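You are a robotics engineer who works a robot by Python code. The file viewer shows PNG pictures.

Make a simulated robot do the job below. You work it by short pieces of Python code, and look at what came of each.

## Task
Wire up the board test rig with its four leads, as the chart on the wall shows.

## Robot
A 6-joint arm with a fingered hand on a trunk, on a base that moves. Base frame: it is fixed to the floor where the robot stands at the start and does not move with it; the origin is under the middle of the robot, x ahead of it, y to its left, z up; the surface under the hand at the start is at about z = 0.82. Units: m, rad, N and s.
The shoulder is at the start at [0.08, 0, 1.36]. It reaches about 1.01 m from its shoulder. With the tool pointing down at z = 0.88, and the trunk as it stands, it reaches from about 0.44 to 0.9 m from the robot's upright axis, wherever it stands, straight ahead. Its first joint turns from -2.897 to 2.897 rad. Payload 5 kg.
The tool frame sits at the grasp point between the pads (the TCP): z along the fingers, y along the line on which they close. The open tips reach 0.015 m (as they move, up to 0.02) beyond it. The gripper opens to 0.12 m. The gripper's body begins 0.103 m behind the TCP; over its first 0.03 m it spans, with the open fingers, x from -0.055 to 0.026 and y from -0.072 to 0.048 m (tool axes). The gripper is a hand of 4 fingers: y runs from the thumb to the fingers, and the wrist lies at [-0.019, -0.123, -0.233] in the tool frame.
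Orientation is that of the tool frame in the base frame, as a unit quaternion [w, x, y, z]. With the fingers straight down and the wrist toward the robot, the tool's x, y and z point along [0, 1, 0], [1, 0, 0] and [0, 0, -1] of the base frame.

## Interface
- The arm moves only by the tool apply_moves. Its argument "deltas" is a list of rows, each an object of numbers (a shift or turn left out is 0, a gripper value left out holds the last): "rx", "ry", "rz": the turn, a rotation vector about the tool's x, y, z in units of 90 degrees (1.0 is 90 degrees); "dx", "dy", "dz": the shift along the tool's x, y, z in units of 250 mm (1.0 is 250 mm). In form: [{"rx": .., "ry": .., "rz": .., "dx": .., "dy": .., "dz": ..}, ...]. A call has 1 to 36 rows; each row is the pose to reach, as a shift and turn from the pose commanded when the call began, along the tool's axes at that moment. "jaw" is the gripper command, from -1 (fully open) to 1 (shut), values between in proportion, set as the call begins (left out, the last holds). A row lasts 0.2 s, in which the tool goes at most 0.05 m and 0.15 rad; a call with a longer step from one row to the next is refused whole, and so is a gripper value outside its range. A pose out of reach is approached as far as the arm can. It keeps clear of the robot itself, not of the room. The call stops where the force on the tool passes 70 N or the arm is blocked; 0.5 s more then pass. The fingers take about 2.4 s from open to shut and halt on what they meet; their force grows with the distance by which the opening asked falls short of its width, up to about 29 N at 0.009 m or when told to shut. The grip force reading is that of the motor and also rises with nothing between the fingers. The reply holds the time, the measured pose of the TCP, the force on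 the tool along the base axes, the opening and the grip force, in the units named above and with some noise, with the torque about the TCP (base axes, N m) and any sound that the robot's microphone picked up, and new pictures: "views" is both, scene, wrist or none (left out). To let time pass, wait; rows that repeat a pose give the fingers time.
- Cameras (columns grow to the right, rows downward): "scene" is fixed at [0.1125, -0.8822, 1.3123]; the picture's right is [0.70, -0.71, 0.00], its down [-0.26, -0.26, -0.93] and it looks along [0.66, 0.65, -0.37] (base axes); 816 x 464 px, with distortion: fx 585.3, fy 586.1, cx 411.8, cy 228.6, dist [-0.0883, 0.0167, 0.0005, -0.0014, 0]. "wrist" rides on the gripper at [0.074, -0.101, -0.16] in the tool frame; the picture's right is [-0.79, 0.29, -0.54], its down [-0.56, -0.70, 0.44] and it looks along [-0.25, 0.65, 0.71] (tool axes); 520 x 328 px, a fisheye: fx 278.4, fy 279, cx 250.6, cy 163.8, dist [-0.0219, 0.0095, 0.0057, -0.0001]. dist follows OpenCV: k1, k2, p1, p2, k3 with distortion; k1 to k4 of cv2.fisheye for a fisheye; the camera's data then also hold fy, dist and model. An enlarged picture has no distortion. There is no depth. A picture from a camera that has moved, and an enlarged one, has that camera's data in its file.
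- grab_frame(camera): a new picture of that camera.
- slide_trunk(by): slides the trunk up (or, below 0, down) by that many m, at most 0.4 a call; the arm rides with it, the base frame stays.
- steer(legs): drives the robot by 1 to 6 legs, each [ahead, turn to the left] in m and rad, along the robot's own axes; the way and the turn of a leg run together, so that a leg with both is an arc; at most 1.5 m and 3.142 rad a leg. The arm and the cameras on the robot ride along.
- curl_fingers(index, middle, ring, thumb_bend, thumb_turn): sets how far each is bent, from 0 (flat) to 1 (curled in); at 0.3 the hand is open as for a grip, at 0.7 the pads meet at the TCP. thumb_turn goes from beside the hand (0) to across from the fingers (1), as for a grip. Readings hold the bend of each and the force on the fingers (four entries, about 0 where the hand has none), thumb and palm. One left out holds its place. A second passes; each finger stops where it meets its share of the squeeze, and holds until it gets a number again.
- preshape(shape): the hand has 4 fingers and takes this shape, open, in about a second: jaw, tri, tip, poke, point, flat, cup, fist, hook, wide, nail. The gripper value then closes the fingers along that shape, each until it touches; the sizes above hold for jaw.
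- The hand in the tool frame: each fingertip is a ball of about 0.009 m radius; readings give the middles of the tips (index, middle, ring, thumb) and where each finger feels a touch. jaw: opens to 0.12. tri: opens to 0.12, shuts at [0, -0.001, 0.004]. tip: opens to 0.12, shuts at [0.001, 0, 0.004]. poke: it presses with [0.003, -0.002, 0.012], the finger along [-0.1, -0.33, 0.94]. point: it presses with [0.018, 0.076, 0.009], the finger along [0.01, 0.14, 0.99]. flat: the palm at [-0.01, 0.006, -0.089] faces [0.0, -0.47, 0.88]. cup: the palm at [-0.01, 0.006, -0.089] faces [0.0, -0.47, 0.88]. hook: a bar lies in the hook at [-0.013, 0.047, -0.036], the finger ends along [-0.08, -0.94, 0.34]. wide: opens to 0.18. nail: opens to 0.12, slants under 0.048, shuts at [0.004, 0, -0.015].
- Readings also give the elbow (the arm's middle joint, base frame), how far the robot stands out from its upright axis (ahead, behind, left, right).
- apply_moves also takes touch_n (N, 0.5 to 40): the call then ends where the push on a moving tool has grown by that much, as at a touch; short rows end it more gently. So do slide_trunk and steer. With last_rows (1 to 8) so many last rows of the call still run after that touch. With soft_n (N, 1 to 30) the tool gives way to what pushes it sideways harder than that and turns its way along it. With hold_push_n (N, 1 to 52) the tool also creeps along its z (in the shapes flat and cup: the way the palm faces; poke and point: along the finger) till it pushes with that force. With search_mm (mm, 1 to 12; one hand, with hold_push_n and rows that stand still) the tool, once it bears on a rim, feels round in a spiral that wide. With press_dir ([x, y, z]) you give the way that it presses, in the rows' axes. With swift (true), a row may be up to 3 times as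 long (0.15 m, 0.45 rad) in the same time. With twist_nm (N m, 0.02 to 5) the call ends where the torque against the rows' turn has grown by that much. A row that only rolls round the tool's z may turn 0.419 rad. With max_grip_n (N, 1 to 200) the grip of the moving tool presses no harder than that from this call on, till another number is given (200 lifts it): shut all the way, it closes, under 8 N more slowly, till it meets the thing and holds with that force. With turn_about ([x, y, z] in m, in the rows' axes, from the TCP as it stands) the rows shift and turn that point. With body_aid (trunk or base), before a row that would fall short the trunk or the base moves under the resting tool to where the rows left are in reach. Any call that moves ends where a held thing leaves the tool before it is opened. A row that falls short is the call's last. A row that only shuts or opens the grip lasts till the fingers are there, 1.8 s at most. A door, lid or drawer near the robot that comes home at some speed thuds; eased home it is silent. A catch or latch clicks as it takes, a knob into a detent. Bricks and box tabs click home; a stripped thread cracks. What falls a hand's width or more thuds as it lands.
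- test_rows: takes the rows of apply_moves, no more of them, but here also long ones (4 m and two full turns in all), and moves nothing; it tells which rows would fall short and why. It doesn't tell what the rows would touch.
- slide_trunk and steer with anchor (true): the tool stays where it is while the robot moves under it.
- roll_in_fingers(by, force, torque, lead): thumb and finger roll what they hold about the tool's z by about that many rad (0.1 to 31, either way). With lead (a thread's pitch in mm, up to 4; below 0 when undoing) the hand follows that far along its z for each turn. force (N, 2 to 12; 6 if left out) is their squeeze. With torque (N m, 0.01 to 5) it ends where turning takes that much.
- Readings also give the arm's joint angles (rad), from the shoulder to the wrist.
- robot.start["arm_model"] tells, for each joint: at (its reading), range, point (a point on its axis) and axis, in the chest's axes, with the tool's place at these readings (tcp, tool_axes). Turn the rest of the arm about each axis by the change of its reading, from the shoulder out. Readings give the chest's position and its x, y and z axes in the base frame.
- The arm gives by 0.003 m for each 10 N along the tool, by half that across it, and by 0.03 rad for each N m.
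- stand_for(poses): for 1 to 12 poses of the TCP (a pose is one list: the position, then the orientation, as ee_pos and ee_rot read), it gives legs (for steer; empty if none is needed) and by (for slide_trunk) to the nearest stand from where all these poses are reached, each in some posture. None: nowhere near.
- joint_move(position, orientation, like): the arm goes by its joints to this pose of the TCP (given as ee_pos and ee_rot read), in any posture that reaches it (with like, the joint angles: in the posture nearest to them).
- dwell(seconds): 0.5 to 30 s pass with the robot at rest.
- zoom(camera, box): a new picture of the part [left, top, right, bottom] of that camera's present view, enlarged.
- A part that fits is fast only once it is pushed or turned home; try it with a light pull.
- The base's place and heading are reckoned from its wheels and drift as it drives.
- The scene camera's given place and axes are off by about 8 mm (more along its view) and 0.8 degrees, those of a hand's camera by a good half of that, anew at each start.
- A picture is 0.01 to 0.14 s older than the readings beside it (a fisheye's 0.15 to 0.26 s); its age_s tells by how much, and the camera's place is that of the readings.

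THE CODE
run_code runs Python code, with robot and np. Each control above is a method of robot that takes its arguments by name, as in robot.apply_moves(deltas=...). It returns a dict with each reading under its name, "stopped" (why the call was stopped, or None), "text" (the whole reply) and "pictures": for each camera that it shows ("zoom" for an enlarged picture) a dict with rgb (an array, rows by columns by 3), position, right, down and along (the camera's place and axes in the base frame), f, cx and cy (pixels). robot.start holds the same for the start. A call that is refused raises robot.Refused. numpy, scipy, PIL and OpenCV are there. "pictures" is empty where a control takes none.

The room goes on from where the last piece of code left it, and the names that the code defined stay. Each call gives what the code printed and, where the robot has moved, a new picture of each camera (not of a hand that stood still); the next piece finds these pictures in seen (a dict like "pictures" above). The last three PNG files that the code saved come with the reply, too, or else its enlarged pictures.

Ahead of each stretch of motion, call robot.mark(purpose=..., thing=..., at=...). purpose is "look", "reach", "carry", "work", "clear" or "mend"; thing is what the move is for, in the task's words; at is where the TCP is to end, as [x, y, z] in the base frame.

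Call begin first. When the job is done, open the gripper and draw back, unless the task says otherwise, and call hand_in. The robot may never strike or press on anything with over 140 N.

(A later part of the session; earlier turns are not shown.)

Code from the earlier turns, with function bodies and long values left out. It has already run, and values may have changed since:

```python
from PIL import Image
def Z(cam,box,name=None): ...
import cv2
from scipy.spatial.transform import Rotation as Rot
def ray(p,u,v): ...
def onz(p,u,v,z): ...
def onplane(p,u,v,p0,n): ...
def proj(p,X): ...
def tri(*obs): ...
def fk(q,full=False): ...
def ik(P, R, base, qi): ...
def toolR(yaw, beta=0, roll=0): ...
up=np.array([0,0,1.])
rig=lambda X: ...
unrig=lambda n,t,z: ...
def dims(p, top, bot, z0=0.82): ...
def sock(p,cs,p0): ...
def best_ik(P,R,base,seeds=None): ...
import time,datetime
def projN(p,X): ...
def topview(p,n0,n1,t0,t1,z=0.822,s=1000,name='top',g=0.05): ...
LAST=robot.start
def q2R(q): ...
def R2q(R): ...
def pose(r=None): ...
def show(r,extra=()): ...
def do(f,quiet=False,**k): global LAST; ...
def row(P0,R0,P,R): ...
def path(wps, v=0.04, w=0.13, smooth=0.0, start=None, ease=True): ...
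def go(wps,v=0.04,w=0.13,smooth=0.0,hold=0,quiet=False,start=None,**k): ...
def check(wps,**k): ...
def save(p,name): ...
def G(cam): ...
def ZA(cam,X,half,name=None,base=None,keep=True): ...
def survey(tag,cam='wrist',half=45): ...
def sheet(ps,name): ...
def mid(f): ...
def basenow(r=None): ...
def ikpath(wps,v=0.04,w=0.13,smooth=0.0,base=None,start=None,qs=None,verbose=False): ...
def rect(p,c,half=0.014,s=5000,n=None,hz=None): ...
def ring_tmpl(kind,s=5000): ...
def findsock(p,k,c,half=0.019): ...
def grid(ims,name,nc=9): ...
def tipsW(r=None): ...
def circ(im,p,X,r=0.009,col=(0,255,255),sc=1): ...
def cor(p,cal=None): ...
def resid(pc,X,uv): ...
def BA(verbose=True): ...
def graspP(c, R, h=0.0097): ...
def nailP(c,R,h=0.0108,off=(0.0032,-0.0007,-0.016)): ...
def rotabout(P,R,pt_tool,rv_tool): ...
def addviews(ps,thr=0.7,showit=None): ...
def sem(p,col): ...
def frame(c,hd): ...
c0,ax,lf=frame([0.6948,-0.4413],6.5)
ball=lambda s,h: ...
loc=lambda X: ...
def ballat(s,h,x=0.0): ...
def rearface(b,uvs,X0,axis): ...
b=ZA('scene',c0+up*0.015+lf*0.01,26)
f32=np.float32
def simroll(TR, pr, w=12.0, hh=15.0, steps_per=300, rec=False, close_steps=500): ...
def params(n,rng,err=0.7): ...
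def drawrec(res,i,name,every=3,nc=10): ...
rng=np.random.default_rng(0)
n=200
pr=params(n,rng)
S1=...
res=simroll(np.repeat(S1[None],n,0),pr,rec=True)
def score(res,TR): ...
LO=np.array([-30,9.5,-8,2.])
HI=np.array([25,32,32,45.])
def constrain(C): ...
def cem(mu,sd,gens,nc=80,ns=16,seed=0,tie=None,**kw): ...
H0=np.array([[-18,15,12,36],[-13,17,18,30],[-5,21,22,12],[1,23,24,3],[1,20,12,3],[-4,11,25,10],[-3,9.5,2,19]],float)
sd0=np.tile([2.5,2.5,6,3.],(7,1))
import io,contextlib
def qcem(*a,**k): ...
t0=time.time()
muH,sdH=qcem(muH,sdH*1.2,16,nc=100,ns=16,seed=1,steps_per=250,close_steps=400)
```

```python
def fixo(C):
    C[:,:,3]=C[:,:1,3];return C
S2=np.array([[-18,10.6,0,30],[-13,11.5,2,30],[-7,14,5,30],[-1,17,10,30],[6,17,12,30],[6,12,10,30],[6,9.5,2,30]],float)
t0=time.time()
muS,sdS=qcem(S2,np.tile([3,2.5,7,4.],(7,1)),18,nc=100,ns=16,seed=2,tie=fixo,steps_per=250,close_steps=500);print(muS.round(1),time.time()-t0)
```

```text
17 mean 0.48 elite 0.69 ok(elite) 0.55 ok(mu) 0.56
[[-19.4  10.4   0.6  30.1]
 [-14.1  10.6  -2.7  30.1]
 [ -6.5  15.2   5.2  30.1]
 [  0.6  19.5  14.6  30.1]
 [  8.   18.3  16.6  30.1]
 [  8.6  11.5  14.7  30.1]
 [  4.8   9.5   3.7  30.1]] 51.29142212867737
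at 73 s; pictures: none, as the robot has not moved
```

```python
def simroll(TR,pr,w=12.,hh=15.,steps_per=250,rec=False,close_steps=500,mirror=False,lift_steps=250):
    N,K,_=TR.shape;TR=TR.astype(f32)
    x=np.zeros(N,f32);y=np.full(N,hh/2-0.12,f32);th=np.zeros(N,f32);vx=x.copy();vy=x.copy();om=x.copy()
    a=f32(w/2-1);b=f32(hh/2-1);I=f32((w*w+hh*hh)/12*1.5);k=f32(4);kt=f32(3);dt=f32(0.2);cd=f32(0.8)
    CX=np.array([a,-a,-a,a],f32)[:,None];CY=np.array([b,b,-b,-b],f32)[:,None]
    ft=np.zeros((8,N),f32);prev=None;R_=[]
    mu=np.stack([pr['mp'],pr['mn'],pr['mp'],pr['mn']]+[pr['mt']]*4).astype(f32)
    sg=np.array([1,1,-1,-1],f32)[:,None];rad=np.array([9,0.85,9,0.85],f32)[:,None]
    A,B=('st','si') if mirror else ('si','st');dz=-pr['dz'] if mirror else pr['dz']
    sl=np.radians(np.stack([pr[A],pr[A],pr[B],pr[B]])).astype(f32)
    un=pr['un'].astype(f32)-f32(0.85)
    U0=np.stack([0*un,un,0*un,un]);V0=np.array([0,8.65,0,8.65],f32)[:,None];LEN=np.array([23,12,18,12] if mirror else [18,12,23,12],f32)[:,None]
    RB=np.array([11.5,0.85,9.5,0.85] if mirror else [9.5,0.85,11.5,0.85],f32)[:,None]
    closed=np.zeros(N,f32);n1=(K-1)*steps_per;tot=n1+close_steps+lift_steps;peak=np.zeros(N,f32)
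    for it in range(tot):
        if it<n1:
            j=it//steps_per;u=f32((it%steps_per+1)/steps_per);T=TR[:,j]*(1-u)+TR[:,j+1]*u;si_,hi_,ro,o=T.T;ro=np.radians(ro);cr,sr=np.cos(ro),np.sin(ro);D=o+18
            si0,hi0,D0=si_,hi_,D
        else:
            closed+=np.where(np.minimum(fn[:2].sum(0),fn[2:4].sum(0))<8,f32(0.024),f32(0))
            si_=si0+closed*cr;hi_=hi0+closed*sr;D=np.maximum(D0-2*closed,18)
        bx=np.stack([si_,si_,si_+D*cr-dz*sr,si_+D*cr-dz*sr])+pr['es'];by=np.stack([hi_,hi_,hi_+D*sr+dz*cr,hi_+D*sr+dz*cr])+pr['eh']
        an=sl+sg*ro;sa,ca=np.sin(an),np.cos(an);ux=sg*sa;uy=-ca
        px=bx+U0*ux-V0*sg*ca;py=by+U0*uy-V0*sa
        py=py+np.maximum(0,np.maximum((rad-py).max(0),(RB-(py-LEN*uy)).max(0)))+f32(max(0,it-n1-close_steps)*0.025)
        cur=(px,py,ro)
        if prev is None: prev=cur
        fvx=(px-prev[0])/dt;fvy=(py-prev[1])/dt;fom=(ro-prev[2])/dt;prev=cur
        c,s=np.cos(th),np.sin(th)
        cx=x+CX*c+CY*s;cy=y-CX*s+CY*c
        lx=(px-x)*c-(py-y)*s;ly=(px-x)*s+(py-y)*c;qx=lx.clip(-a,a);qy=ly.clip(-b,b)
        Qx=x+qx*c+qy*s;Qy=y-qx*s+qy*c;dx=Qx-px;dy=Qy-py;d2=dx*dx+dy*dy
        for i in range(4):
            ex=cx[i]-px;ey=cy[i]-py;tt=(ex*ux+ey*uy).clip(-LEN,0);ex=ex-tt*ux;ey=ey-tt*uy;e2=ex*ex+ey*ey;m=e2<d2-1e-4
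            d2=np.where(m,e2,d2);dx=np.where(m,ex,dx);dy=np.where(m,ey,dy);Qx=np.where(m,cx[i],Qx);Qy=np.where(m,cy[i],Qy)
        d=np.sqrt(d2)+1e-6;nx=np.vstack([dx/d,0*cx]);ny=np.vstack([dy/d,0*cx+1]);pen=np.vstack([rad+1-d,1-cy])
        X=np.vstack([Qx,cx])-nx;Y=np.vstack([Qy,cy])-ny;rx=X-x;ry=Y-y
        rvx=vx+om*ry;rvy=vy-om*rx
        rvx[:4]-=fvx-fom*(Y[:4]-py);rvy[:4]-=fvy+fom*(X[:4]-px)
        vn=rvx*nx+rvy*ny;vt=-rvx*ny+rvy*nx
        fn=np.where(pen>0,np.maximum(k*pen*(1+0.8*pen)-cd*vn,0),0).astype(f32);lim=mu*fn
        ft=(ft-kt*vt*dt).clip(-lim,lim);f2=(ft-0.4*vt).clip(-lim,lim)
        Fx=fn*nx-f2*ny;Fy=fn*ny+f2*nx
        vx+=dt*(Fx.sum(0)-pr['kx']*x-0.25*vx);vy+=dt*(Fy.sum(0)-1+pr['lift']*np.abs(s)-0.25*vy)
        om+=dt*((Fx*ry-Fy*rx).sum(0)-pr['tau']*th/1.571-0.25*I*om)/I
        x+=dt*vx;y+=dt*vy;th+=dt*om
        if it<n1: peak=np.maximum(peak,fn[:4].sum(0))
        if rec and it%50==0: R_.append((cx.copy(),cy.copy(),px.copy(),py.copy(),ux.copy(),uy.copy(),th.copy()))
    return dict(th=np.degrees(th),phi=np.degrees(th+ro),x=x,y=y,fn=fn,peak=peak,rec=R_,held=(cy.min(0)>3)&(fn[:2].sum(0)>2)&(fn[2:4].sum(0)>2))
PH=[38,105,55]
def score(res,TR):
    ph=res['phi'];ok=(ph>PH[0])&(ph<PH[1])&res['held']
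    return ok*1.0+0.4*np.exp(-((ph-PH[2])/35)**2)-0.02*np.maximum(res['peak']-14,0).clip(max=20),ok
LO=np.array([-30,9.5,-25,2.]);HI=np.array([25,32,25,45.])
def constrain(C):
    C=C.clip(LO,HI);C[:,0,0]=np.minimum(C[:,0,0],-17);return C
M0=np.array([[-18,10,0,30],[-13,11.5,0,30],[-8,14,0,30],[-3,16,0,30]],float)
t0=time.time()
muM,sdM=qcem(M0,np.tile([3,2.5,6,3.],(4,1)),20,nc=100,ns=16,seed=3,tie=fixo,mirror=True);print(muM.round(1),time.time()-t0)
def evalu(mu,n=400,seed=9,err=0.7,**kw):
    pr=params(n,np.random.default_rng(seed),err);TR=np.repeat(constrain(mu[None].copy()),n,0);res=simroll(TR,pr,rec=True,**kw);sc,ok=score(res,TR)
    print('ok',ok.mean(),'held',res['held'].mean(),np.histogram(res['phi'][res['held']],bins=[-100,10,20,30,40,50,60,70,80,100,200])[0])
    print({k:round(float(np.corrcoef(v,ok)[0,1]),2) for k,v in pr.items()})
    return res,ok,pr
res,ok,pr=evalu(muM,mirror=True);drawrec(res,int(np.argmax(ok)),'sim',every=2,nc=6)
```

```text
19 mean 0.40 elite 0.52 ok(elite) 0.27 ok(mu) 0.25
[[-19.6  12.2   5.1  25.8]
 [-14.1  12.    1.4  25.8]
 [ -9.5  13.9   4.9  25.8]
 [ -2.4  15.7  10.3  25.8]] 68.7737410068512
ok 0.1875 held 0.755 [  6  40  86 114  45   2   0   1   3   5]
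{'mp': -0.14, 'mn': 0.37, 'mt': 0.18, 'tau': -0.18, 'kx': -0.03, 'lift': -0.08, 'si': 0.04, 'st': 0.02, 'un': -0.03, 'dz': 0.07, 'es': 0.01, 'eh': -0.06}
at 73 s; pictures: sim.png
```

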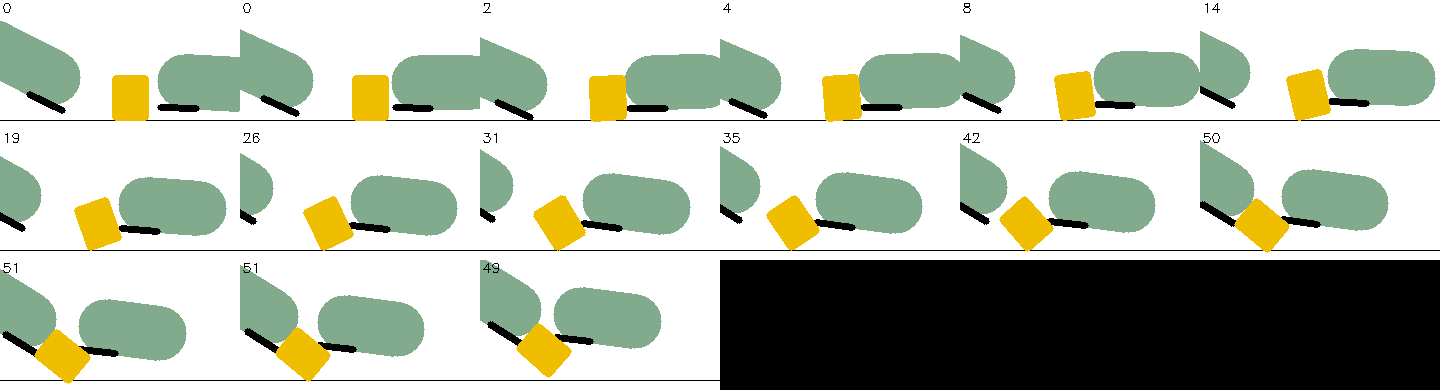

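```python
PH=[72,104,88]
LO=np.array([-32,9.5,-8,0.]);HI=np.array([25,34,35,45.])
def score(res,TR):
    ph=res['phi'];ok=(ph>PH[0])&(ph<PH[1])&res['held']
    return ok*1.0+0.4*np.exp(-((ph-PH[2])/35)**2)-0.01*np.maximum(res['peak']-30,0).clip(max=40),ok
H1=np.array([[-18,15.5,28,1],[-14.5,16,28,1],[-8,21.5,28,1],[0,22.5,28,1],[5,21,28,1],[6.5,23.5,0,1],[-1,23,2,10],[-4,14,18,13],[-3.5,10.3,0,17]],float)
res,ok,pr=evalu(H1,n=300)
drawrec(res,0,'sim',every=2,nc=7)
drawrec(res,int(np.argmin(ok[1:]))+1,'sim2',every=2,nc=7)
```

```text
ok 0.013333333333333334 held 0.9033333333333333 [257   6   0   0   0   3   1   0   3   1]
{'mp': -0.06, 'mn': -0.04, 'mt': -0.02, 'tau': -0.07, 'kx': 0.04, 'lift': -0.06, 'si': -0.0, 'st': 0.1, 'un': 0.12, 'dz': -0.03, 'es': 0.06, 'eh': -0.1}
at 73 s; pictures: sim.png, sim2.png
```

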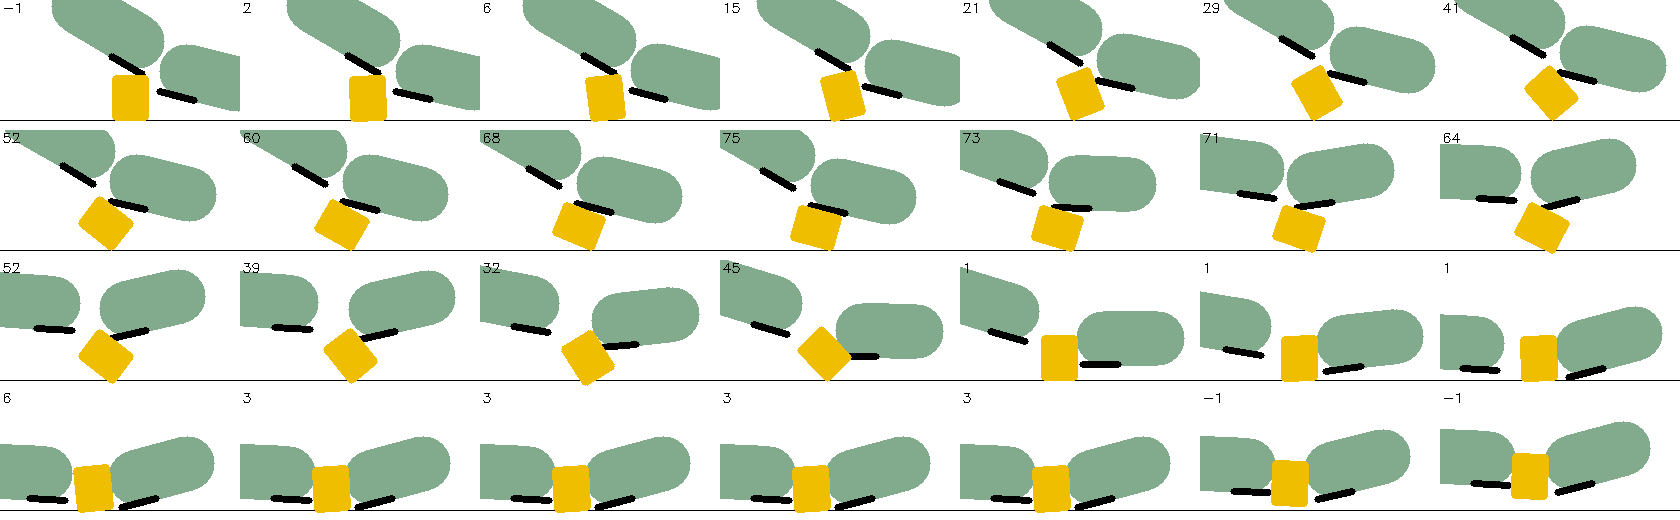

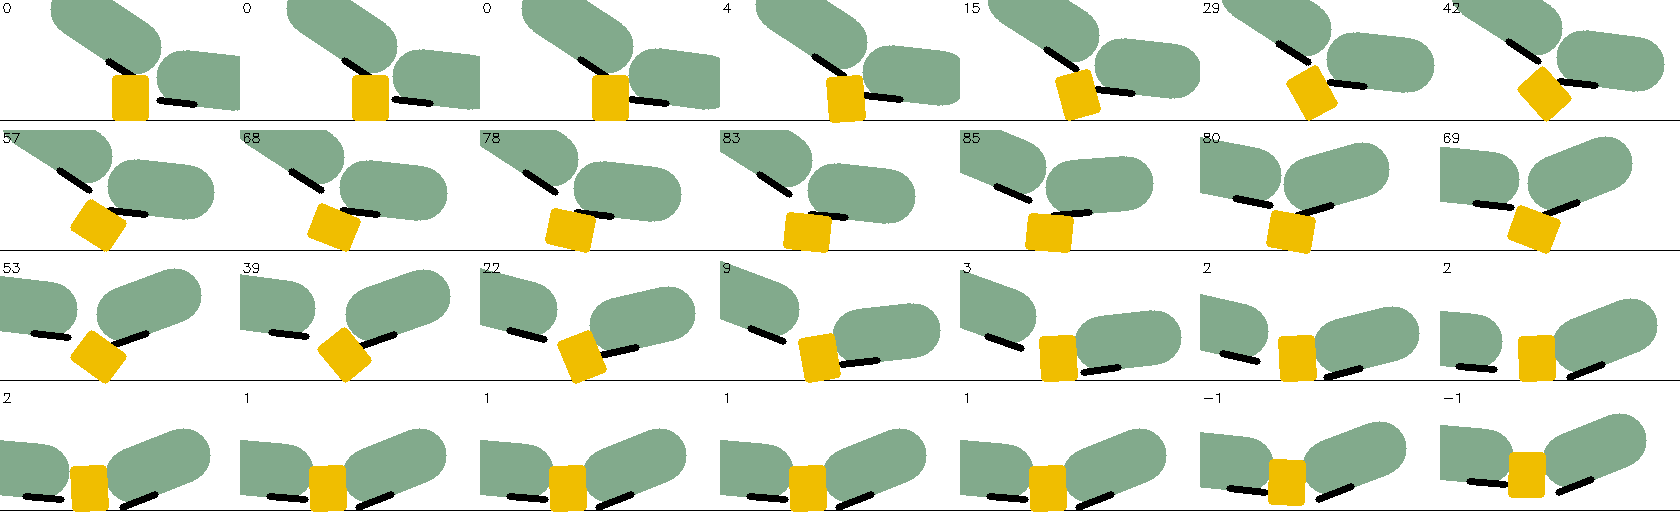

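```python
res,ok,pr=evalu(muS,n=400)
drawrec(res,int(np.argmax(ok)),'sim',every=2,nc=7)
drawrec(res,int(np.argmin(ok)),'sim2',every=2,nc=7)
t0=time.time()
S3=np.vstack([muS[:2],(muS[1]+muS[2])/2,muS[2:]])
muS2,sdS2=qcem(S3,np.tile([2.5,2,7,3.],(8,1)),16,nc=100,ns=20,seed=4,tie=fixo,steps_per=220,close_steps=500,lift_steps=150);print(muS2.round(1),time.time()-t0)
res,ok,pr=evalu(muS2,n=400)
drawrec(res,int(np.argmax(ok)),'sim3',every=2,nc=7)
```

```text
ok 0.58 held 0.99 [147  16   1   0   0   0   0   0 230   2]
{'mp': 0.07, 'mn': 0.05, 'mt': 0.45, 'tau': -0.47, 'kx': 0.01, 'lift': -0.36, 'si': -0.02, 'st': 0.03, 'un': -0.06, 'dz': 0.04, 'es': -0.01, 'eh': -0.01}
15 mean 0.62 elite 0.77 ok(elite) 0.62 ok(mu) 0.55
[[-19.3  11.2   0.4  31.9]
 [-15.4  10.   -1.   31.9]
 [-10.9  12.5  -1.1  31.9]
 [ -5.   15.7   1.1  31.9]
 [  1.7  19.8   9.7  31.9]
 [  7.   18.3  19.4  31.9]
 [  9.3  11.1  12.9  31.9]
 [  5.1  11.9   6.   31.9]] 78.62821173667908
ok 0.54 held 1.0 [  9 134  23  13   2   0   1  16 197   5]
{'mp': 0.09, 'mn': 0.07, 'mt': 0.37, 'tau': -0.5, 'kx': 0.0, 'lift': -0.39, 'si': 0.0, 'st': 0.11, 'un': -0.02, 'dz': 0.02, 'es': 0.01, 'eh': -0.0}
at 73 s; pictures: sim.png, sim2.png, sim3.png
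```

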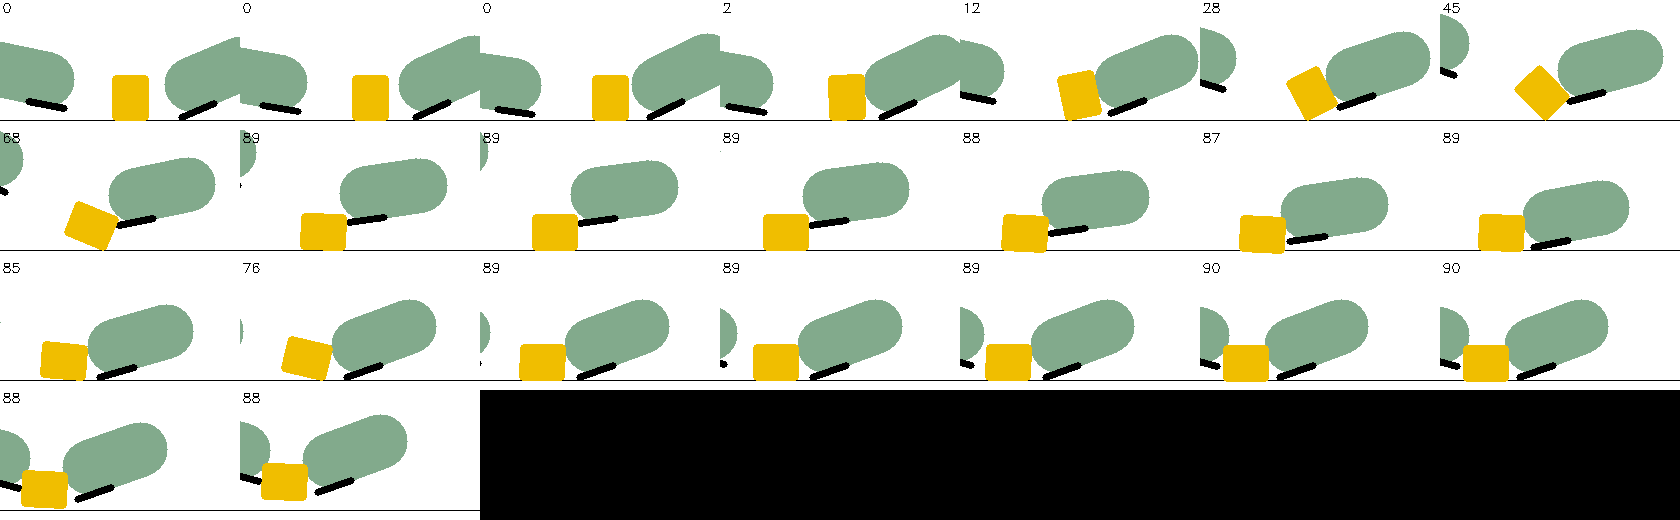

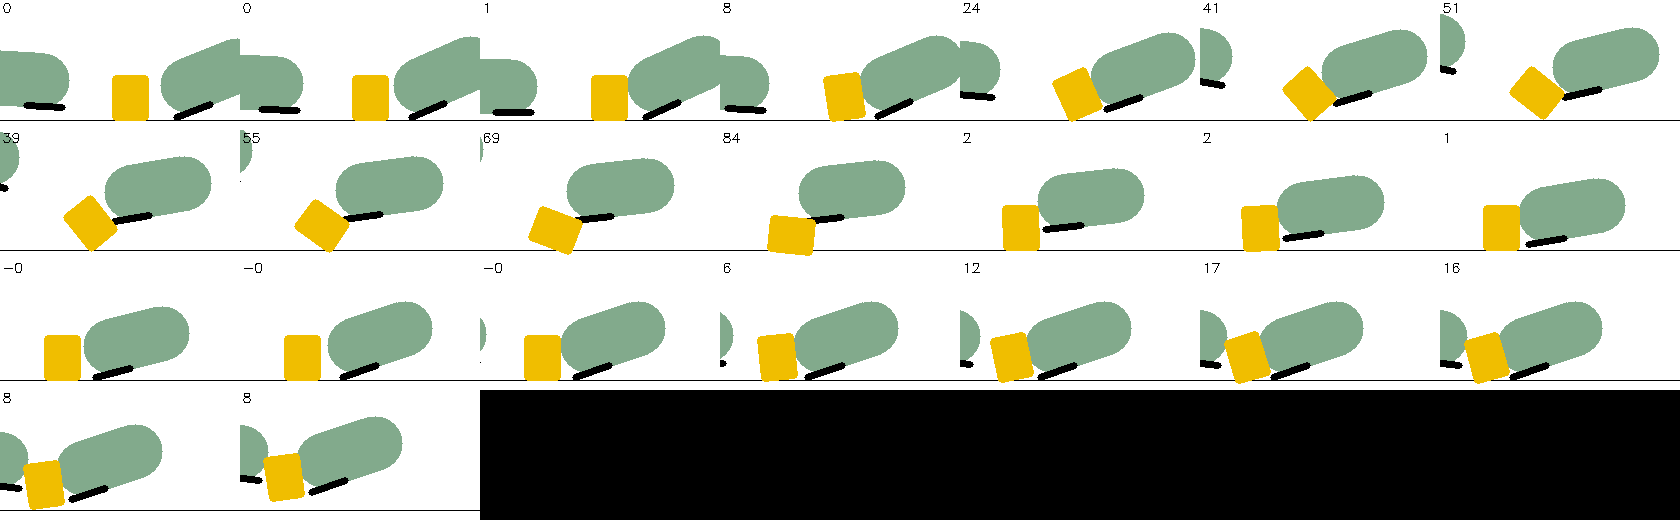

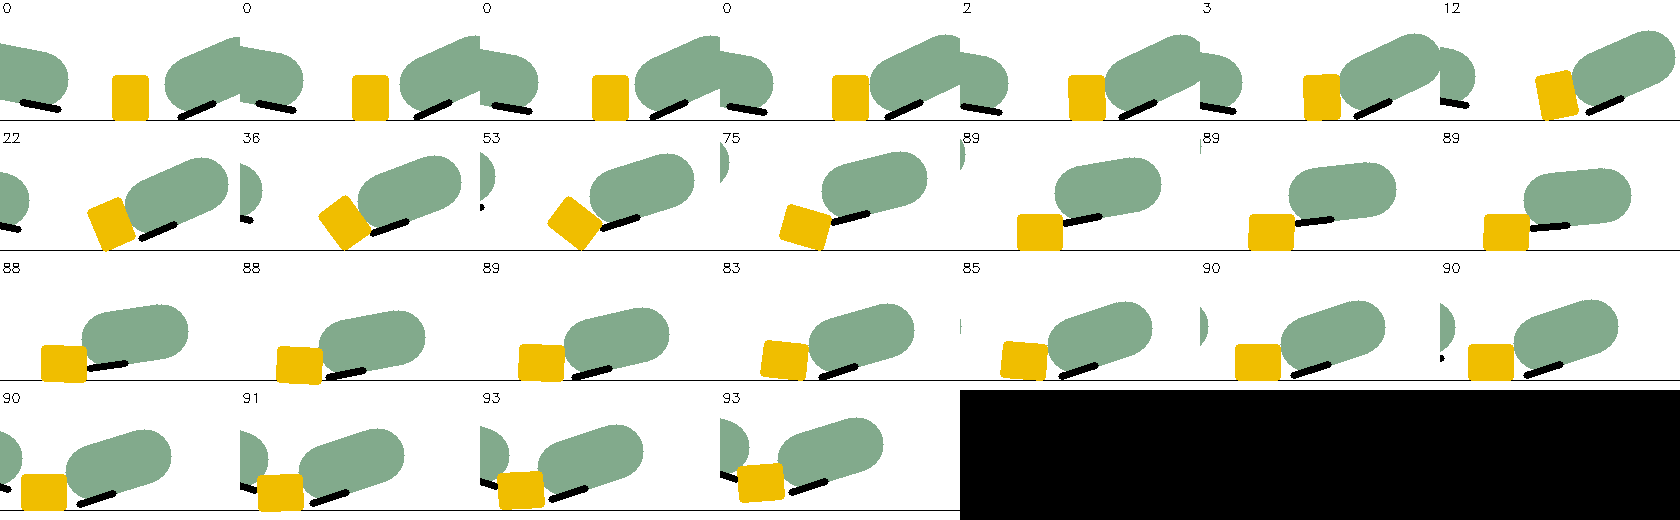

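```python
import inspect
SRC='''
def simroll(TR,pr,w=12.,hh=15.,steps_per=250,rec=False,close_steps=300,mirror=False,lift_steps=150,gripfrom=99,Fl=5):
    N,K,_=TR.shape;TR=TR.astype(f32)
    x=np.zeros(N,f32);y=np.full(N,hh/2-0.12,f32);th=np.zeros(N,f32);vx=x.copy();vy=x.copy();om=x.copy()
    a=f32(w/2-1);b=f32(hh/2-1);I=f32((w*w+hh*hh)/12*1.5);k=f32(4);kt=f32(3);dt=f32(0.2);cd=f32(0.8)
    CX=np.array([a,-a,-a,a],f32)[:,None];CY=np.array([b,b,-b,-b],f32)[:,None]
    ft=np.zeros((8,N),f32);fn=ft.copy();prev=None;R_=[]
    mu=np.stack([pr['mp'],pr['mn'],pr['mp'],pr['mn']]+[pr['mt']]*4).astype(f32)
    sg=np.array([1,1,-1,-1],f32)[:,None];rad=np.array([9,0.85,9,0.85],f32)[:,None]
    A,B=('st','si') if mirror else ('si','st');dz=-pr['dz'] if mirror else pr['dz']
    sl=np.radians(np.stack([pr[A],pr[A],pr[B],pr[B]])).astype(f32)
    un=pr['un'].astype(f32)-f32(0.85)
    U0=np.stack([0*un,un,0*un,un]);V0=np.array([0,8.15,0,8.15],f32)[:,None];LEN=np.array([23,12,18,12] if mirror else [18,12,23,12],f32)[:,None]
    RB=np.array([11.5,0.85,9.5,0.85] if mirror else [9.5,0.85,11.5,0.85],f32)[:,None]
    closed=np.zeros(N,f32);n1=(K-1)*steps_per;tot=n1+close_steps+lift_steps;peak=np.zeros(N,f32)
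    for it in range(tot):
        sq=np.minimum(fn[:2].sum(0),fn[2:4].sum(0))
        if it<n1:
            j=it//steps_per;u=f32((it%steps_per+1)/steps_per);T=TR[:,j]*(1-u)+TR[:,j+1]*u;si0,hi0,ro,o=T.T;ro=np.radians(ro);cr,sr=np.cos(ro),np.sin(ro);D0=o+18
            if j>=gripfrom: closed+=np.where(sq<Fl,f32(0.03),np.where(sq>1.6*Fl,f32(-0.02),f32(0)))
        else: closed+=np.where(sq<10,f32(0.03),f32(0))
        closed=np.minimum(closed,(D0-18)/2)
        si_=si0+closed*cr;hi_=hi0+closed*sr;D=D0-2*closed
        bx=np.stack([si_,si_,si_+D*cr-dz*sr,si_+D*cr-dz*sr])+pr['es'];by=np.stack([hi_,hi_,hi_+D*sr+dz*cr,hi_+D*sr+dz*cr])+pr['eh']
        an=sl+sg*ro;sa,ca=np.sin(an),np.cos(an);ux=sg*sa;uy=-ca
        px=bx+U0*ux-V0*sg*ca;py=by+U0*uy-V0*sa
        py=py+np.maximum(0,np.maximum((rad-py).max(0),(RB-(py-LEN*uy)).max(0)))+f32(max(0,it-n1-close_steps)*0.04)
        cur=(px,py,ro)
        if prev is None: prev=cur
        fvx=(px-prev[0])/dt;fvy=(py-prev[1])/dt;fom=(ro-prev[2])/dt;prev=cur
        c,s=np.cos(th),np.sin(th)
        cx=x+CX*c+CY*s;cy=y-CX*s+CY*c
        lx=(px-x)*c-(py-y)*s;ly=(px-x)*s+(py-y)*c;qx=lx.clip(-a,a);qy=ly.clip(-b,b)
        Qx=x+qx*c+qy*s;Qy=y-qx*s+qy*c;dx=Qx-px;dy=Qy-py;d2=dx*dx+dy*dy
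        for i in range(4):
            ex=cx[i]-px;ey=cy[i]-py;tt=(ex*ux+ey*uy).clip(-LEN,0);ex=ex-tt*ux;ey=ey-tt*uy;e2=ex*ex+ey*ey;m=e2<d2-1e-4
            d2=np.where(m,e2,d2);dx=np.where(m,ex,dx);dy=np.where(m,ey,dy);Qx=np.where(m,cx[i],Qx);Qy=np.where(m,cy[i],Qy)
        d=np.sqrt(d2)+1e-6;nx=np.vstack([dx/d,0*cx]);ny=np.vstack([dy/d,0*cx+1]);pen=np.vstack([rad+1-d,1-cy])
        X=np.vstack([Qx,cx])-nx;Y=np.vstack([Qy,cy])-ny;rx=X-x;ry=Y-y
        rvx=vx+om*ry;rvy=vy-om*rx
        rvx[:4]-=fvx-fom*(Y[:4]-py);rvy[:4]-=fvy+fom*(X[:4]-px)
        vn=rvx*nx+rvy*ny;vt=-rvx*ny+rvy*nx
        fn=np.where(pen>0,np.maximum(k*pen*(1+0.8*pen)-cd*vn,0),0).astype(f32);lim=mu*fn
        ft=(ft-kt*vt*dt).clip(-lim,lim);f2=(ft-0.4*vt).clip(-lim,lim)
        Fx=fn*nx-f2*ny;Fy=fn*ny+f2*nx
        vx+=dt*(Fx.sum(0)-pr['kx']*x-0.25*vx);vy+=dt*(Fy.sum(0)-1+pr['lift']*np.abs(s)-0.25*vy)
        om+=dt*((Fx*ry-Fy*rx).sum(0)-pr['tau']*th/1.571-0.25*I*om)/I
        x+=dt*vx;y+=dt*vy;th+=dt*om
        if it<n1: peak=np.maximum(peak,fn[:4].sum(0))
        if rec and it%50==0: R_.append((cx.copy(),cy.copy(),px.copy(),py.copy(),ux.copy(),uy.copy(),th.copy()))
    return dict(th=np.degrees(th),phi=np.degrees(th+ro),x=x,y=y,fn=fn,peak=peak,rec=R_,held=(cy.min(0)>3)&(fn[:2].sum(0)>2)&(fn[2:4].sum(0)>2))
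'''
exec(SRC)
LO=np.array([-32,9.0,-30,0.]);HI=np.array([25,34,35,45.])
# knots: approach, contact, scoop to the diagonal, (pinch lightly, hand still), roll thumb down, roll back and settle
B0=np.array([[-19,10.3,0,24],[-14.5,10.5,0,24],[-9,13,0,24],[-4,15.5,-4,24],[-4,15.5,-4,24],[-2,20,-14,24],[-2,10,0,24]],float)
def tieB(C):
    C[:,:,3]=C[:,:1,3];C[:,4]=C[:,3];return C
res,ok,pr=evalu(B0,n=300,gripfrom=3)
t0=time.time()
muB,sdB=qcem(B0,np.tile([2.5,2.2,6,3.],(7,1)),22,nc=100,ns=20,seed=5,tie=tieB,steps_per=220,gripfrom=3,close_steps=150);print(muB.round(1),time.time()-t0)
res,ok,pr=evalu(muB,n=400,gripfrom=3)
drawrec(res,int(np.argmax(ok)),'sim',every=2,nc=7)
drawrec(res,int(np.argmin(ok)),'sim2',every=2,nc=7)
```

```text
ok 0.0 held 0.20666666666666667 [20 25 17  0  0  0  0  0  0  0]
numpy/lib/_function_base_impl.py:3065: RuntimeWarning: invalid value encountered in divide
  c /= stddev[:, None]
numpy/lib/_function_base_impl.py:3066: RuntimeWarning: invalid value encountered in divide
  c /= stddev[None, :]
{'mp': nan, 'mn': nan, 'mt': nan, 'tau': nan, 'kx': nan, 'lift': nan, 'si': nan, 'st': nan, 'un': nan, 'dz': nan, 'es': nan, 'eh': nan}
21 mean 0.71 elite 0.87 ok(elite) 0.72 ok(mu) 0.75
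[[-18.2  11.3  -2.2  30.2]
 [-15.6   9.8  -1.1  30.2]
 [ -7.7  13.2  -4.5  30.2]
 [ -0.9  16.8  -8.4  30.2]
 [ -0.9  16.8  -8.4  30.2]
 [ -1.2  21.2  -4.1  30.2]
 [ -5.7  15.5  13.5  30.2]] 90.38246178627014
ok 0.57 held 0.9875 [  4  73  28  11   9  11  19 224  16   0]
{'mp': -0.04, 'mn': -0.03, 'mt': 0.55, 'tau': -0.15, 'kx': -0.07, 'lift': -0.11, 'si': -0.14, 'st': -0.1, 'un': -0.18, 'dz': -0.02, 'es': 0.06, 'eh': 0.2}
at 73 s; pictures: sim.png, sim2.png
```

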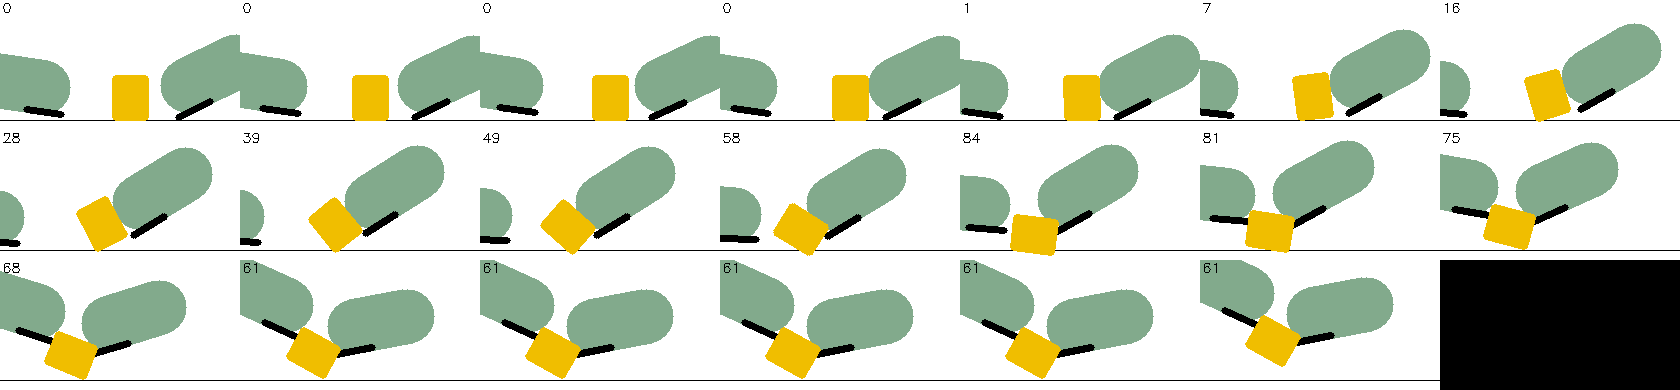

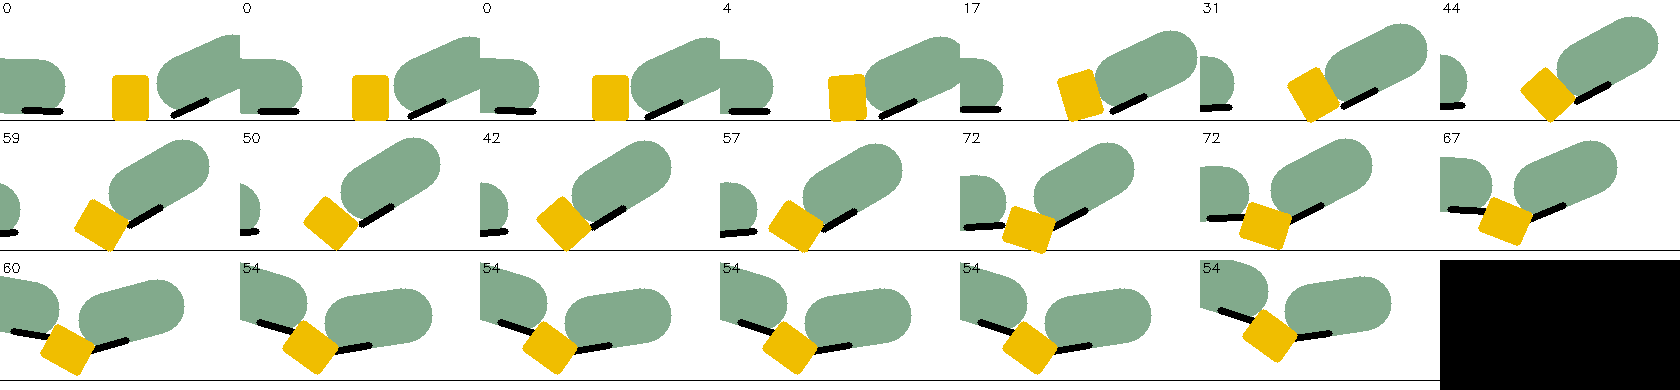

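```python
def params(n,rng,err=0.7):
    U=lambda a,b:rng.uniform(a,b,n).astype(f32)
    return dict(mp=U(0.7,1.5),mn=U(0.3,1.2),mt=U(0.55,1.0),tau=U(7,15),kx=U(0.002,0.015),lift=U(0,0.5),si=U(65,76),st=U(77,88),un=U(7.0,9.0),dz=U(0.8,2.4),
        es=(rng.normal(0,err,n)).astype(f32),eh=(rng.normal(0,err,n)).astype(f32))
def tieS(C):
    C[:,:,3]=C[:,:1,3];C[:,0,0]=-17;return C
PH=[72,104,86]
t0=time.time()
S4=muS.copy();S4[:,3]=26
muS3,sdS3=qcem(S4,np.tile([2.5,2,6,3.],(7,1)),24,nc=100,ns=20,seed=6,tie=tieS,steps_per=220,close_steps=400,lift_steps=120);print(muS3.round(1),time.time()-t0)
res,ok,pr=evalu(muS3,n=500,close_steps=400)
drawrec(res,int(np.argmax(ok)),'sim',every=2,nc=7)
drawrec(res,int(np.argmin(ok)),'sim2',every=2,nc=7)
C=[onz(cor(b),*uv,0.8342) for uv in [(264,236),(327,255),(386,181),(331,165)]];print(np.array([loc(x) for x in C]))
```

```text
23 mean 0.85 elite 1.00 ok(elite) 0.78 ok(mu) 0.70
[[-17.   11.2   0.9  24.4]
 [-14.6   9.8  -1.5  24.4]
 [ -6.1  14.9  -0.6  24.4]
 [  2.5  18.7   3.1  24.4]
 [  7.   16.9  15.7  24.4]
 [  9.7  11.9  16.   24.4]
 [  4.4   9.7  -0.5  24.4]] 81.48673248291016
ok 0.648 held 0.978 [162   0   1   0   1   0   1  26 298   0]
{'mp': 0.06, 'mn': 0.03, 'mt': 0.4, 'tau': -0.4, 'kx': 0.02, 'lift': -0.31, 'si': -0.06, 'st': 0.02, 'un': -0.22, 'dz': -0.06, 'es': -0.01, 'eh': 0.04}
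[[-0.0135  0.0148  0.0142]
 [-0.0116  0.0035  0.0142]
 [ 0.0134  0.008   0.0142]
 [ 0.0117  0.0181  0.0142]]
at 73 s; pictures: sim.png, sim2.png
```

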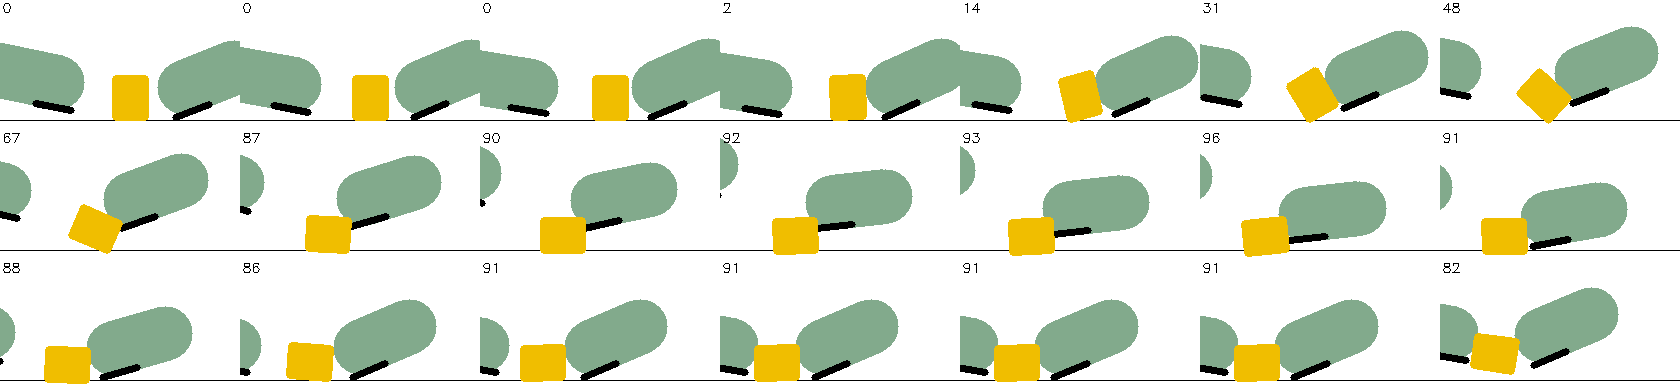

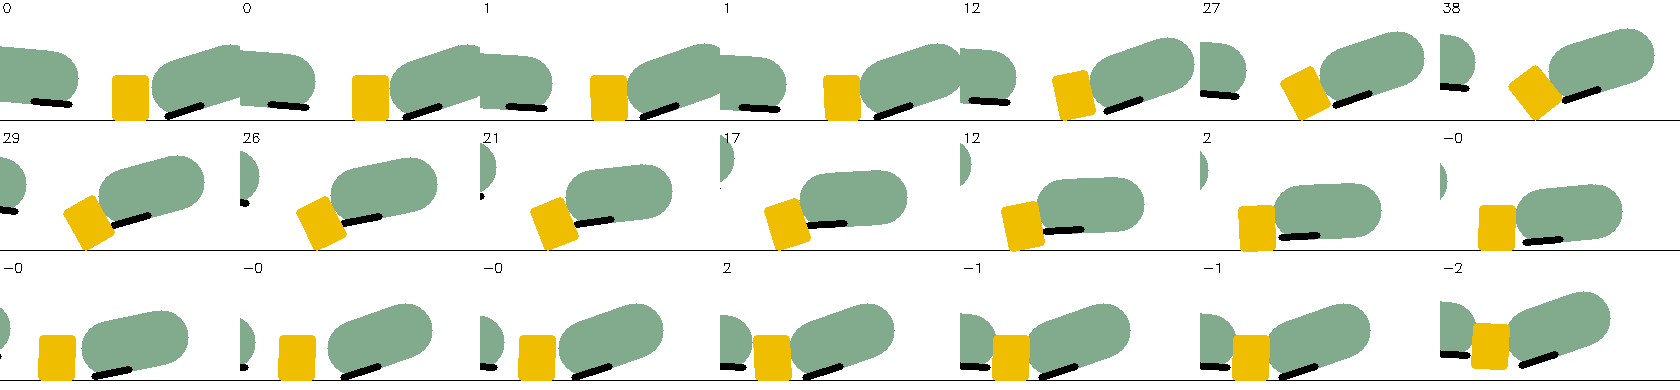

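```python
cY=c0+lf*0.0111
c0,ax,lf=frame(cY,15.3)
BETA=7;XG=-0.0025
ITIP=np.array([0.0043,0.0222,-0.015])
def ipose(s,h,ro,hd=None,x=None):
    hd=np.degrees(np.arctan2(ax[1],ax[0])) if hd is None else hd
    R=toolR(hd,BETA,ro);return (c0+ax*(XG if x is None else x)+lf*s/1000+up*h/1000-R@ITIP,R)
wp=[ipose(-17.5,40,0)]
e,_=ikpath(wp+[ipose(-17.5,10,0),ipose(9,12,16)],v=0.02)
robot.mark(purpose='reach',thing='yellow lead plug',at=ipose(-17,10,0)[0].tolist())
P,R=pose()
r=go([(wp[0][0]+up*0.012,wp[0][1])],v=0.008,jaw=0.585,hold=1);print(r['fingertips'])
r=go([ipose(-17.5,22,0)],v=0.01);print(r['fingertips'],[loc(t) for t in tipsW()][::3])
a=ZA('wrist',c0+up*0.012,45);b=ZA('scene',c0+up*0.02,26)
sheet([a,b],'ab')
```

```text
rows 9 maxerr 0.0000 qmin [ 0.47  0.69  0.    1.15 -0.42 -1.65  0.74] qmax [ 0.59  0.79  0.    1.34 -0.16 -1.39  0.88] maxstep 0.09
t 75.0 stop None rig [ 0.767  -0.2632  0.8563] F(rig) [-0.  -0.4 -0.3] M [0.0, -0.01, -0.01] open 0.0248 grip 0.1 q [0.545, 0.719, 0.0, 1.307, -0.354, -1.464, 0.74]
   > joints allow a turn about the tool's z of: [1.047, -1.92]
[[0.0037, 0.0217, -0.0143], [-0.0106, -0.0047, -0.0555], [-0.0334, -0.0082, -0.0653], [0.0026, -0.0223, -0.0166]]
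t 76.5 stop None rig [ 0.7659 -0.2617  0.8275] F(rig) [0.1 1.3 0. ] M [-0.01, -0.02, 0.0] open 0.0245 grip 0.0 q [0.545, 0.689, 0.0, 1.271, -0.358, -1.403, 0.764]
   > joints allow a turn about the tool's z of: [0.873, -1.92]
[[0.0037, 0.0217, -0.0143], [-0.0106, -0.0047, -0.0555], [-0.033, -0.0077, -0.0658], [0.0026, -0.0223, -0.0166]] [array([-0.0023, -0.0162,  0.0222]), array([-0.0036,  0.0278,  0.0242])]
at 76 s; pictures: scene, wrist, ab.png
```

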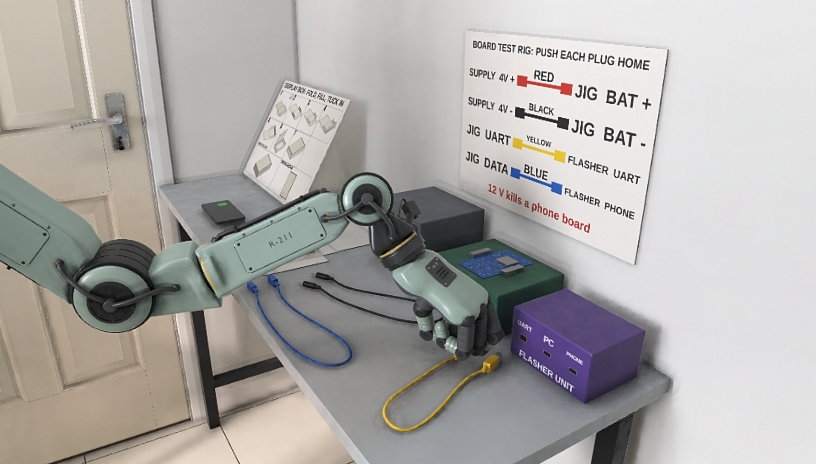

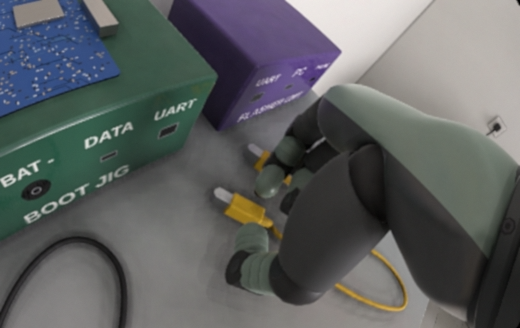

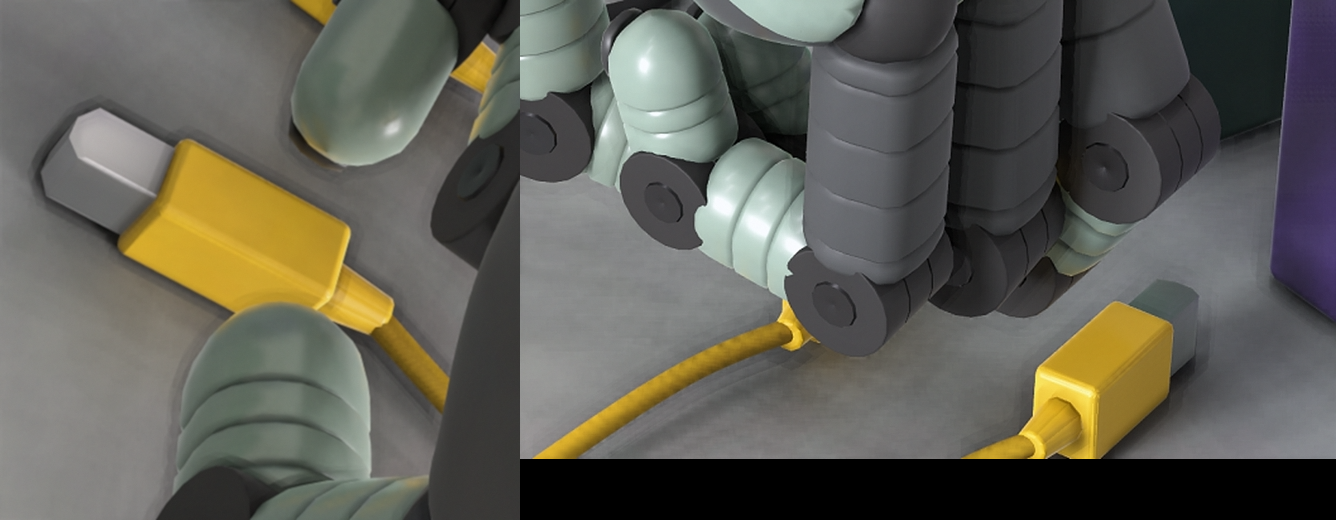

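```python
C=np.array([loc(onz(cor(a),*uv,0.8345)) for uv in [(184,139),(159,198),(350,227),(332,295)]]);print(C,C.mean(0))
r=go([ipose(-17.3,7.5,0)],v=0.004,touch_n=1.5);print(r['fingertips'],[loc(t) for t in tipsW()][::3])
P,R=pose();HT=loc(P+R@ITIP);print('index at touch',HT)
```

```text
[[ 0.0157 -0.005   0.0145]
 [ 0.0158  0.0046  0.0145]
 [-0.0095 -0.0055  0.0145]
 [-0.0098  0.005   0.0145]] [ 0.003  -0.0002  0.0145]
t 78.3 stop stopped in row 6: the force on the tool changed by as much as was asked; the commanded pose now lies on the row's line, as far along as the tool got rig [ 0.7635 -0.2633  0.8132] F(rig) [-0.1  0.5  0.2] M [0.04, 0.01, 0.01] open 0.0248 grip 0.0 q [0.548, 0.682, 0.0, 1.244, -0.354, -1.375, 0.766]
   > touch: [-, -, -, [-0.0021, -0.0154, -0.0071]]
   > joints allow a turn about the tool's z of: [0.873, -1.92]
   > stopped in row 6: the force on the tool changed by as much as was asked; the commanded pose now lies on the row's line, as far along as the tool got
[[0.0037, 0.0217, -0.0143], [-0.0106, -0.0047, -0.0555], [-0.033, -0.0077, -0.0658], [0.003, -0.0222, -0.0168]] [array([-0.005 , -0.0165,  0.0078]), array([-0.0061,  0.0273,  0.0103])]
index at touch [-0.0045 -0.017   0.0085]
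at 78 s; pictures: scene, wrist
```

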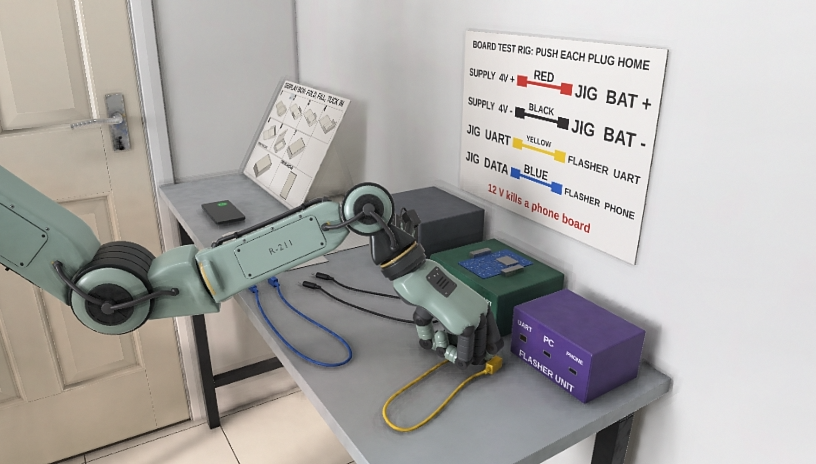

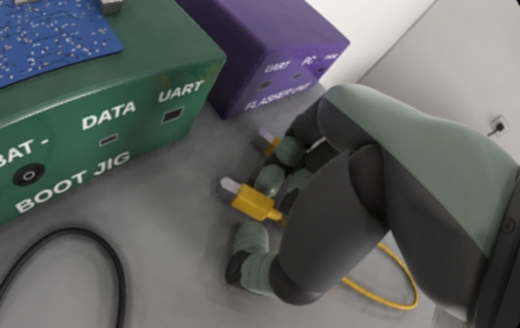

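```python
PLUG=dict(yellow=dict(L=0.025,W=0.015,H=0.012,sL=0.012,sW=0.0117,sH=0.008))
def boxpts(L,W,H,x0=0):
    return np.array([[x0+sx*L/2,sy*W/2,sz*H/2] for sx in(1,-1) for sy in(1,-1) for sz in(1,-1)])
EDG=[(i,j) for i in range(8) for j in range(i+1,8) if bin(i^j).count('1')==1]
def plugR(hd,th,pitch=0):
    # plug axes: x along the plug, y its wide way, z its thin way; th=0 on edge, 90 flat (top rolled to the left)
    return Rot.from_euler('z',hd,degrees=True).as_matrix()@Rot.from_euler('y',-pitch,degrees=True).as_matrix()@Rot.from_euler('x',90-th,degrees=True).as_matrix()
def overlay(p,C,Rp,m,im=None,sc=1):
    pc=cor(p);im=cv2.resize(p['rgb'],None,fx=sc,fy=sc) if im is None else im
    for B,col in ((boxpts(m['L'],m['W'],m['H']),(255,0,0)),(boxpts(m['sL'],m['sW'],m['sH'],(m['L']+m['sL'])/2),(0,255,255))):
        uv=projN(pc,C+B@Rp.T)*sc
        for i,j in EDG: cv2.line(im,tuple(np.round(uv[i]*8).astype(int)),tuple(np.round(uv[j]*8).astype(int)),col,1,cv2.LINE_AA,3)
    return im
a=ZA('wrist',c0+up*0.008+ax*0.004,40)
Image.fromarray(overlay(a,c0+up*0.007+ax*0.002,plugR(15.3,0),PLUG['yellow'],sc=1.5)).save('a.png')
```

```text
at 78 s; pictures: a.png
```

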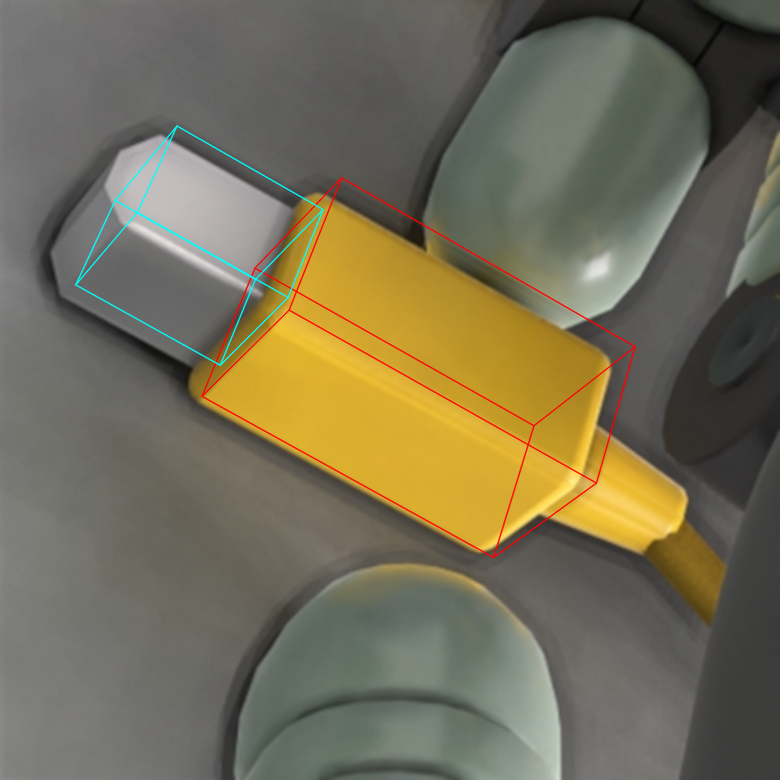

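```python
c0=c0+ax*0.0035+lf*0.0005
def where():
    P,R=pose();l=loc(P+R@ITIP)*1000;print('index x,s,h',l.round(1),'ff',LAST['finger forces'])
robot.mark(purpose='work',thing='yellow lead plug',at=ipose(4,9,0)[0].tolist())
r=go([ipose(-16.5,9.3,0),ipose(-14.6,9.2,0),ipose(-6.1,13.6,0),ipose(2.5,17.4,3)],v=0.0025,touch_n=5);where()
a=ZA('wrist',c0+up*0.008+lf*0.012,40);save(a,'a')
```

```text
t 81.2 stop None rig [ 0.7604 -0.2426  0.8227] F(rig) [ 0.  -0.2  0.3] M [0.02, 0.02, 0.01] open 0.0259 grip 0.1 q [0.529, 0.686, 0.0, 1.286, -0.335, -1.461, 0.766]
   > joints allow a turn about the tool's z of: [0.873, -1.92]
index x,s,h [-0.9  1.5 17. ] ff [0.2, 0.0, 0.0, 0.0, 0.0, 0.0]
at 81 s; pictures: scene, wrist, a.png
```

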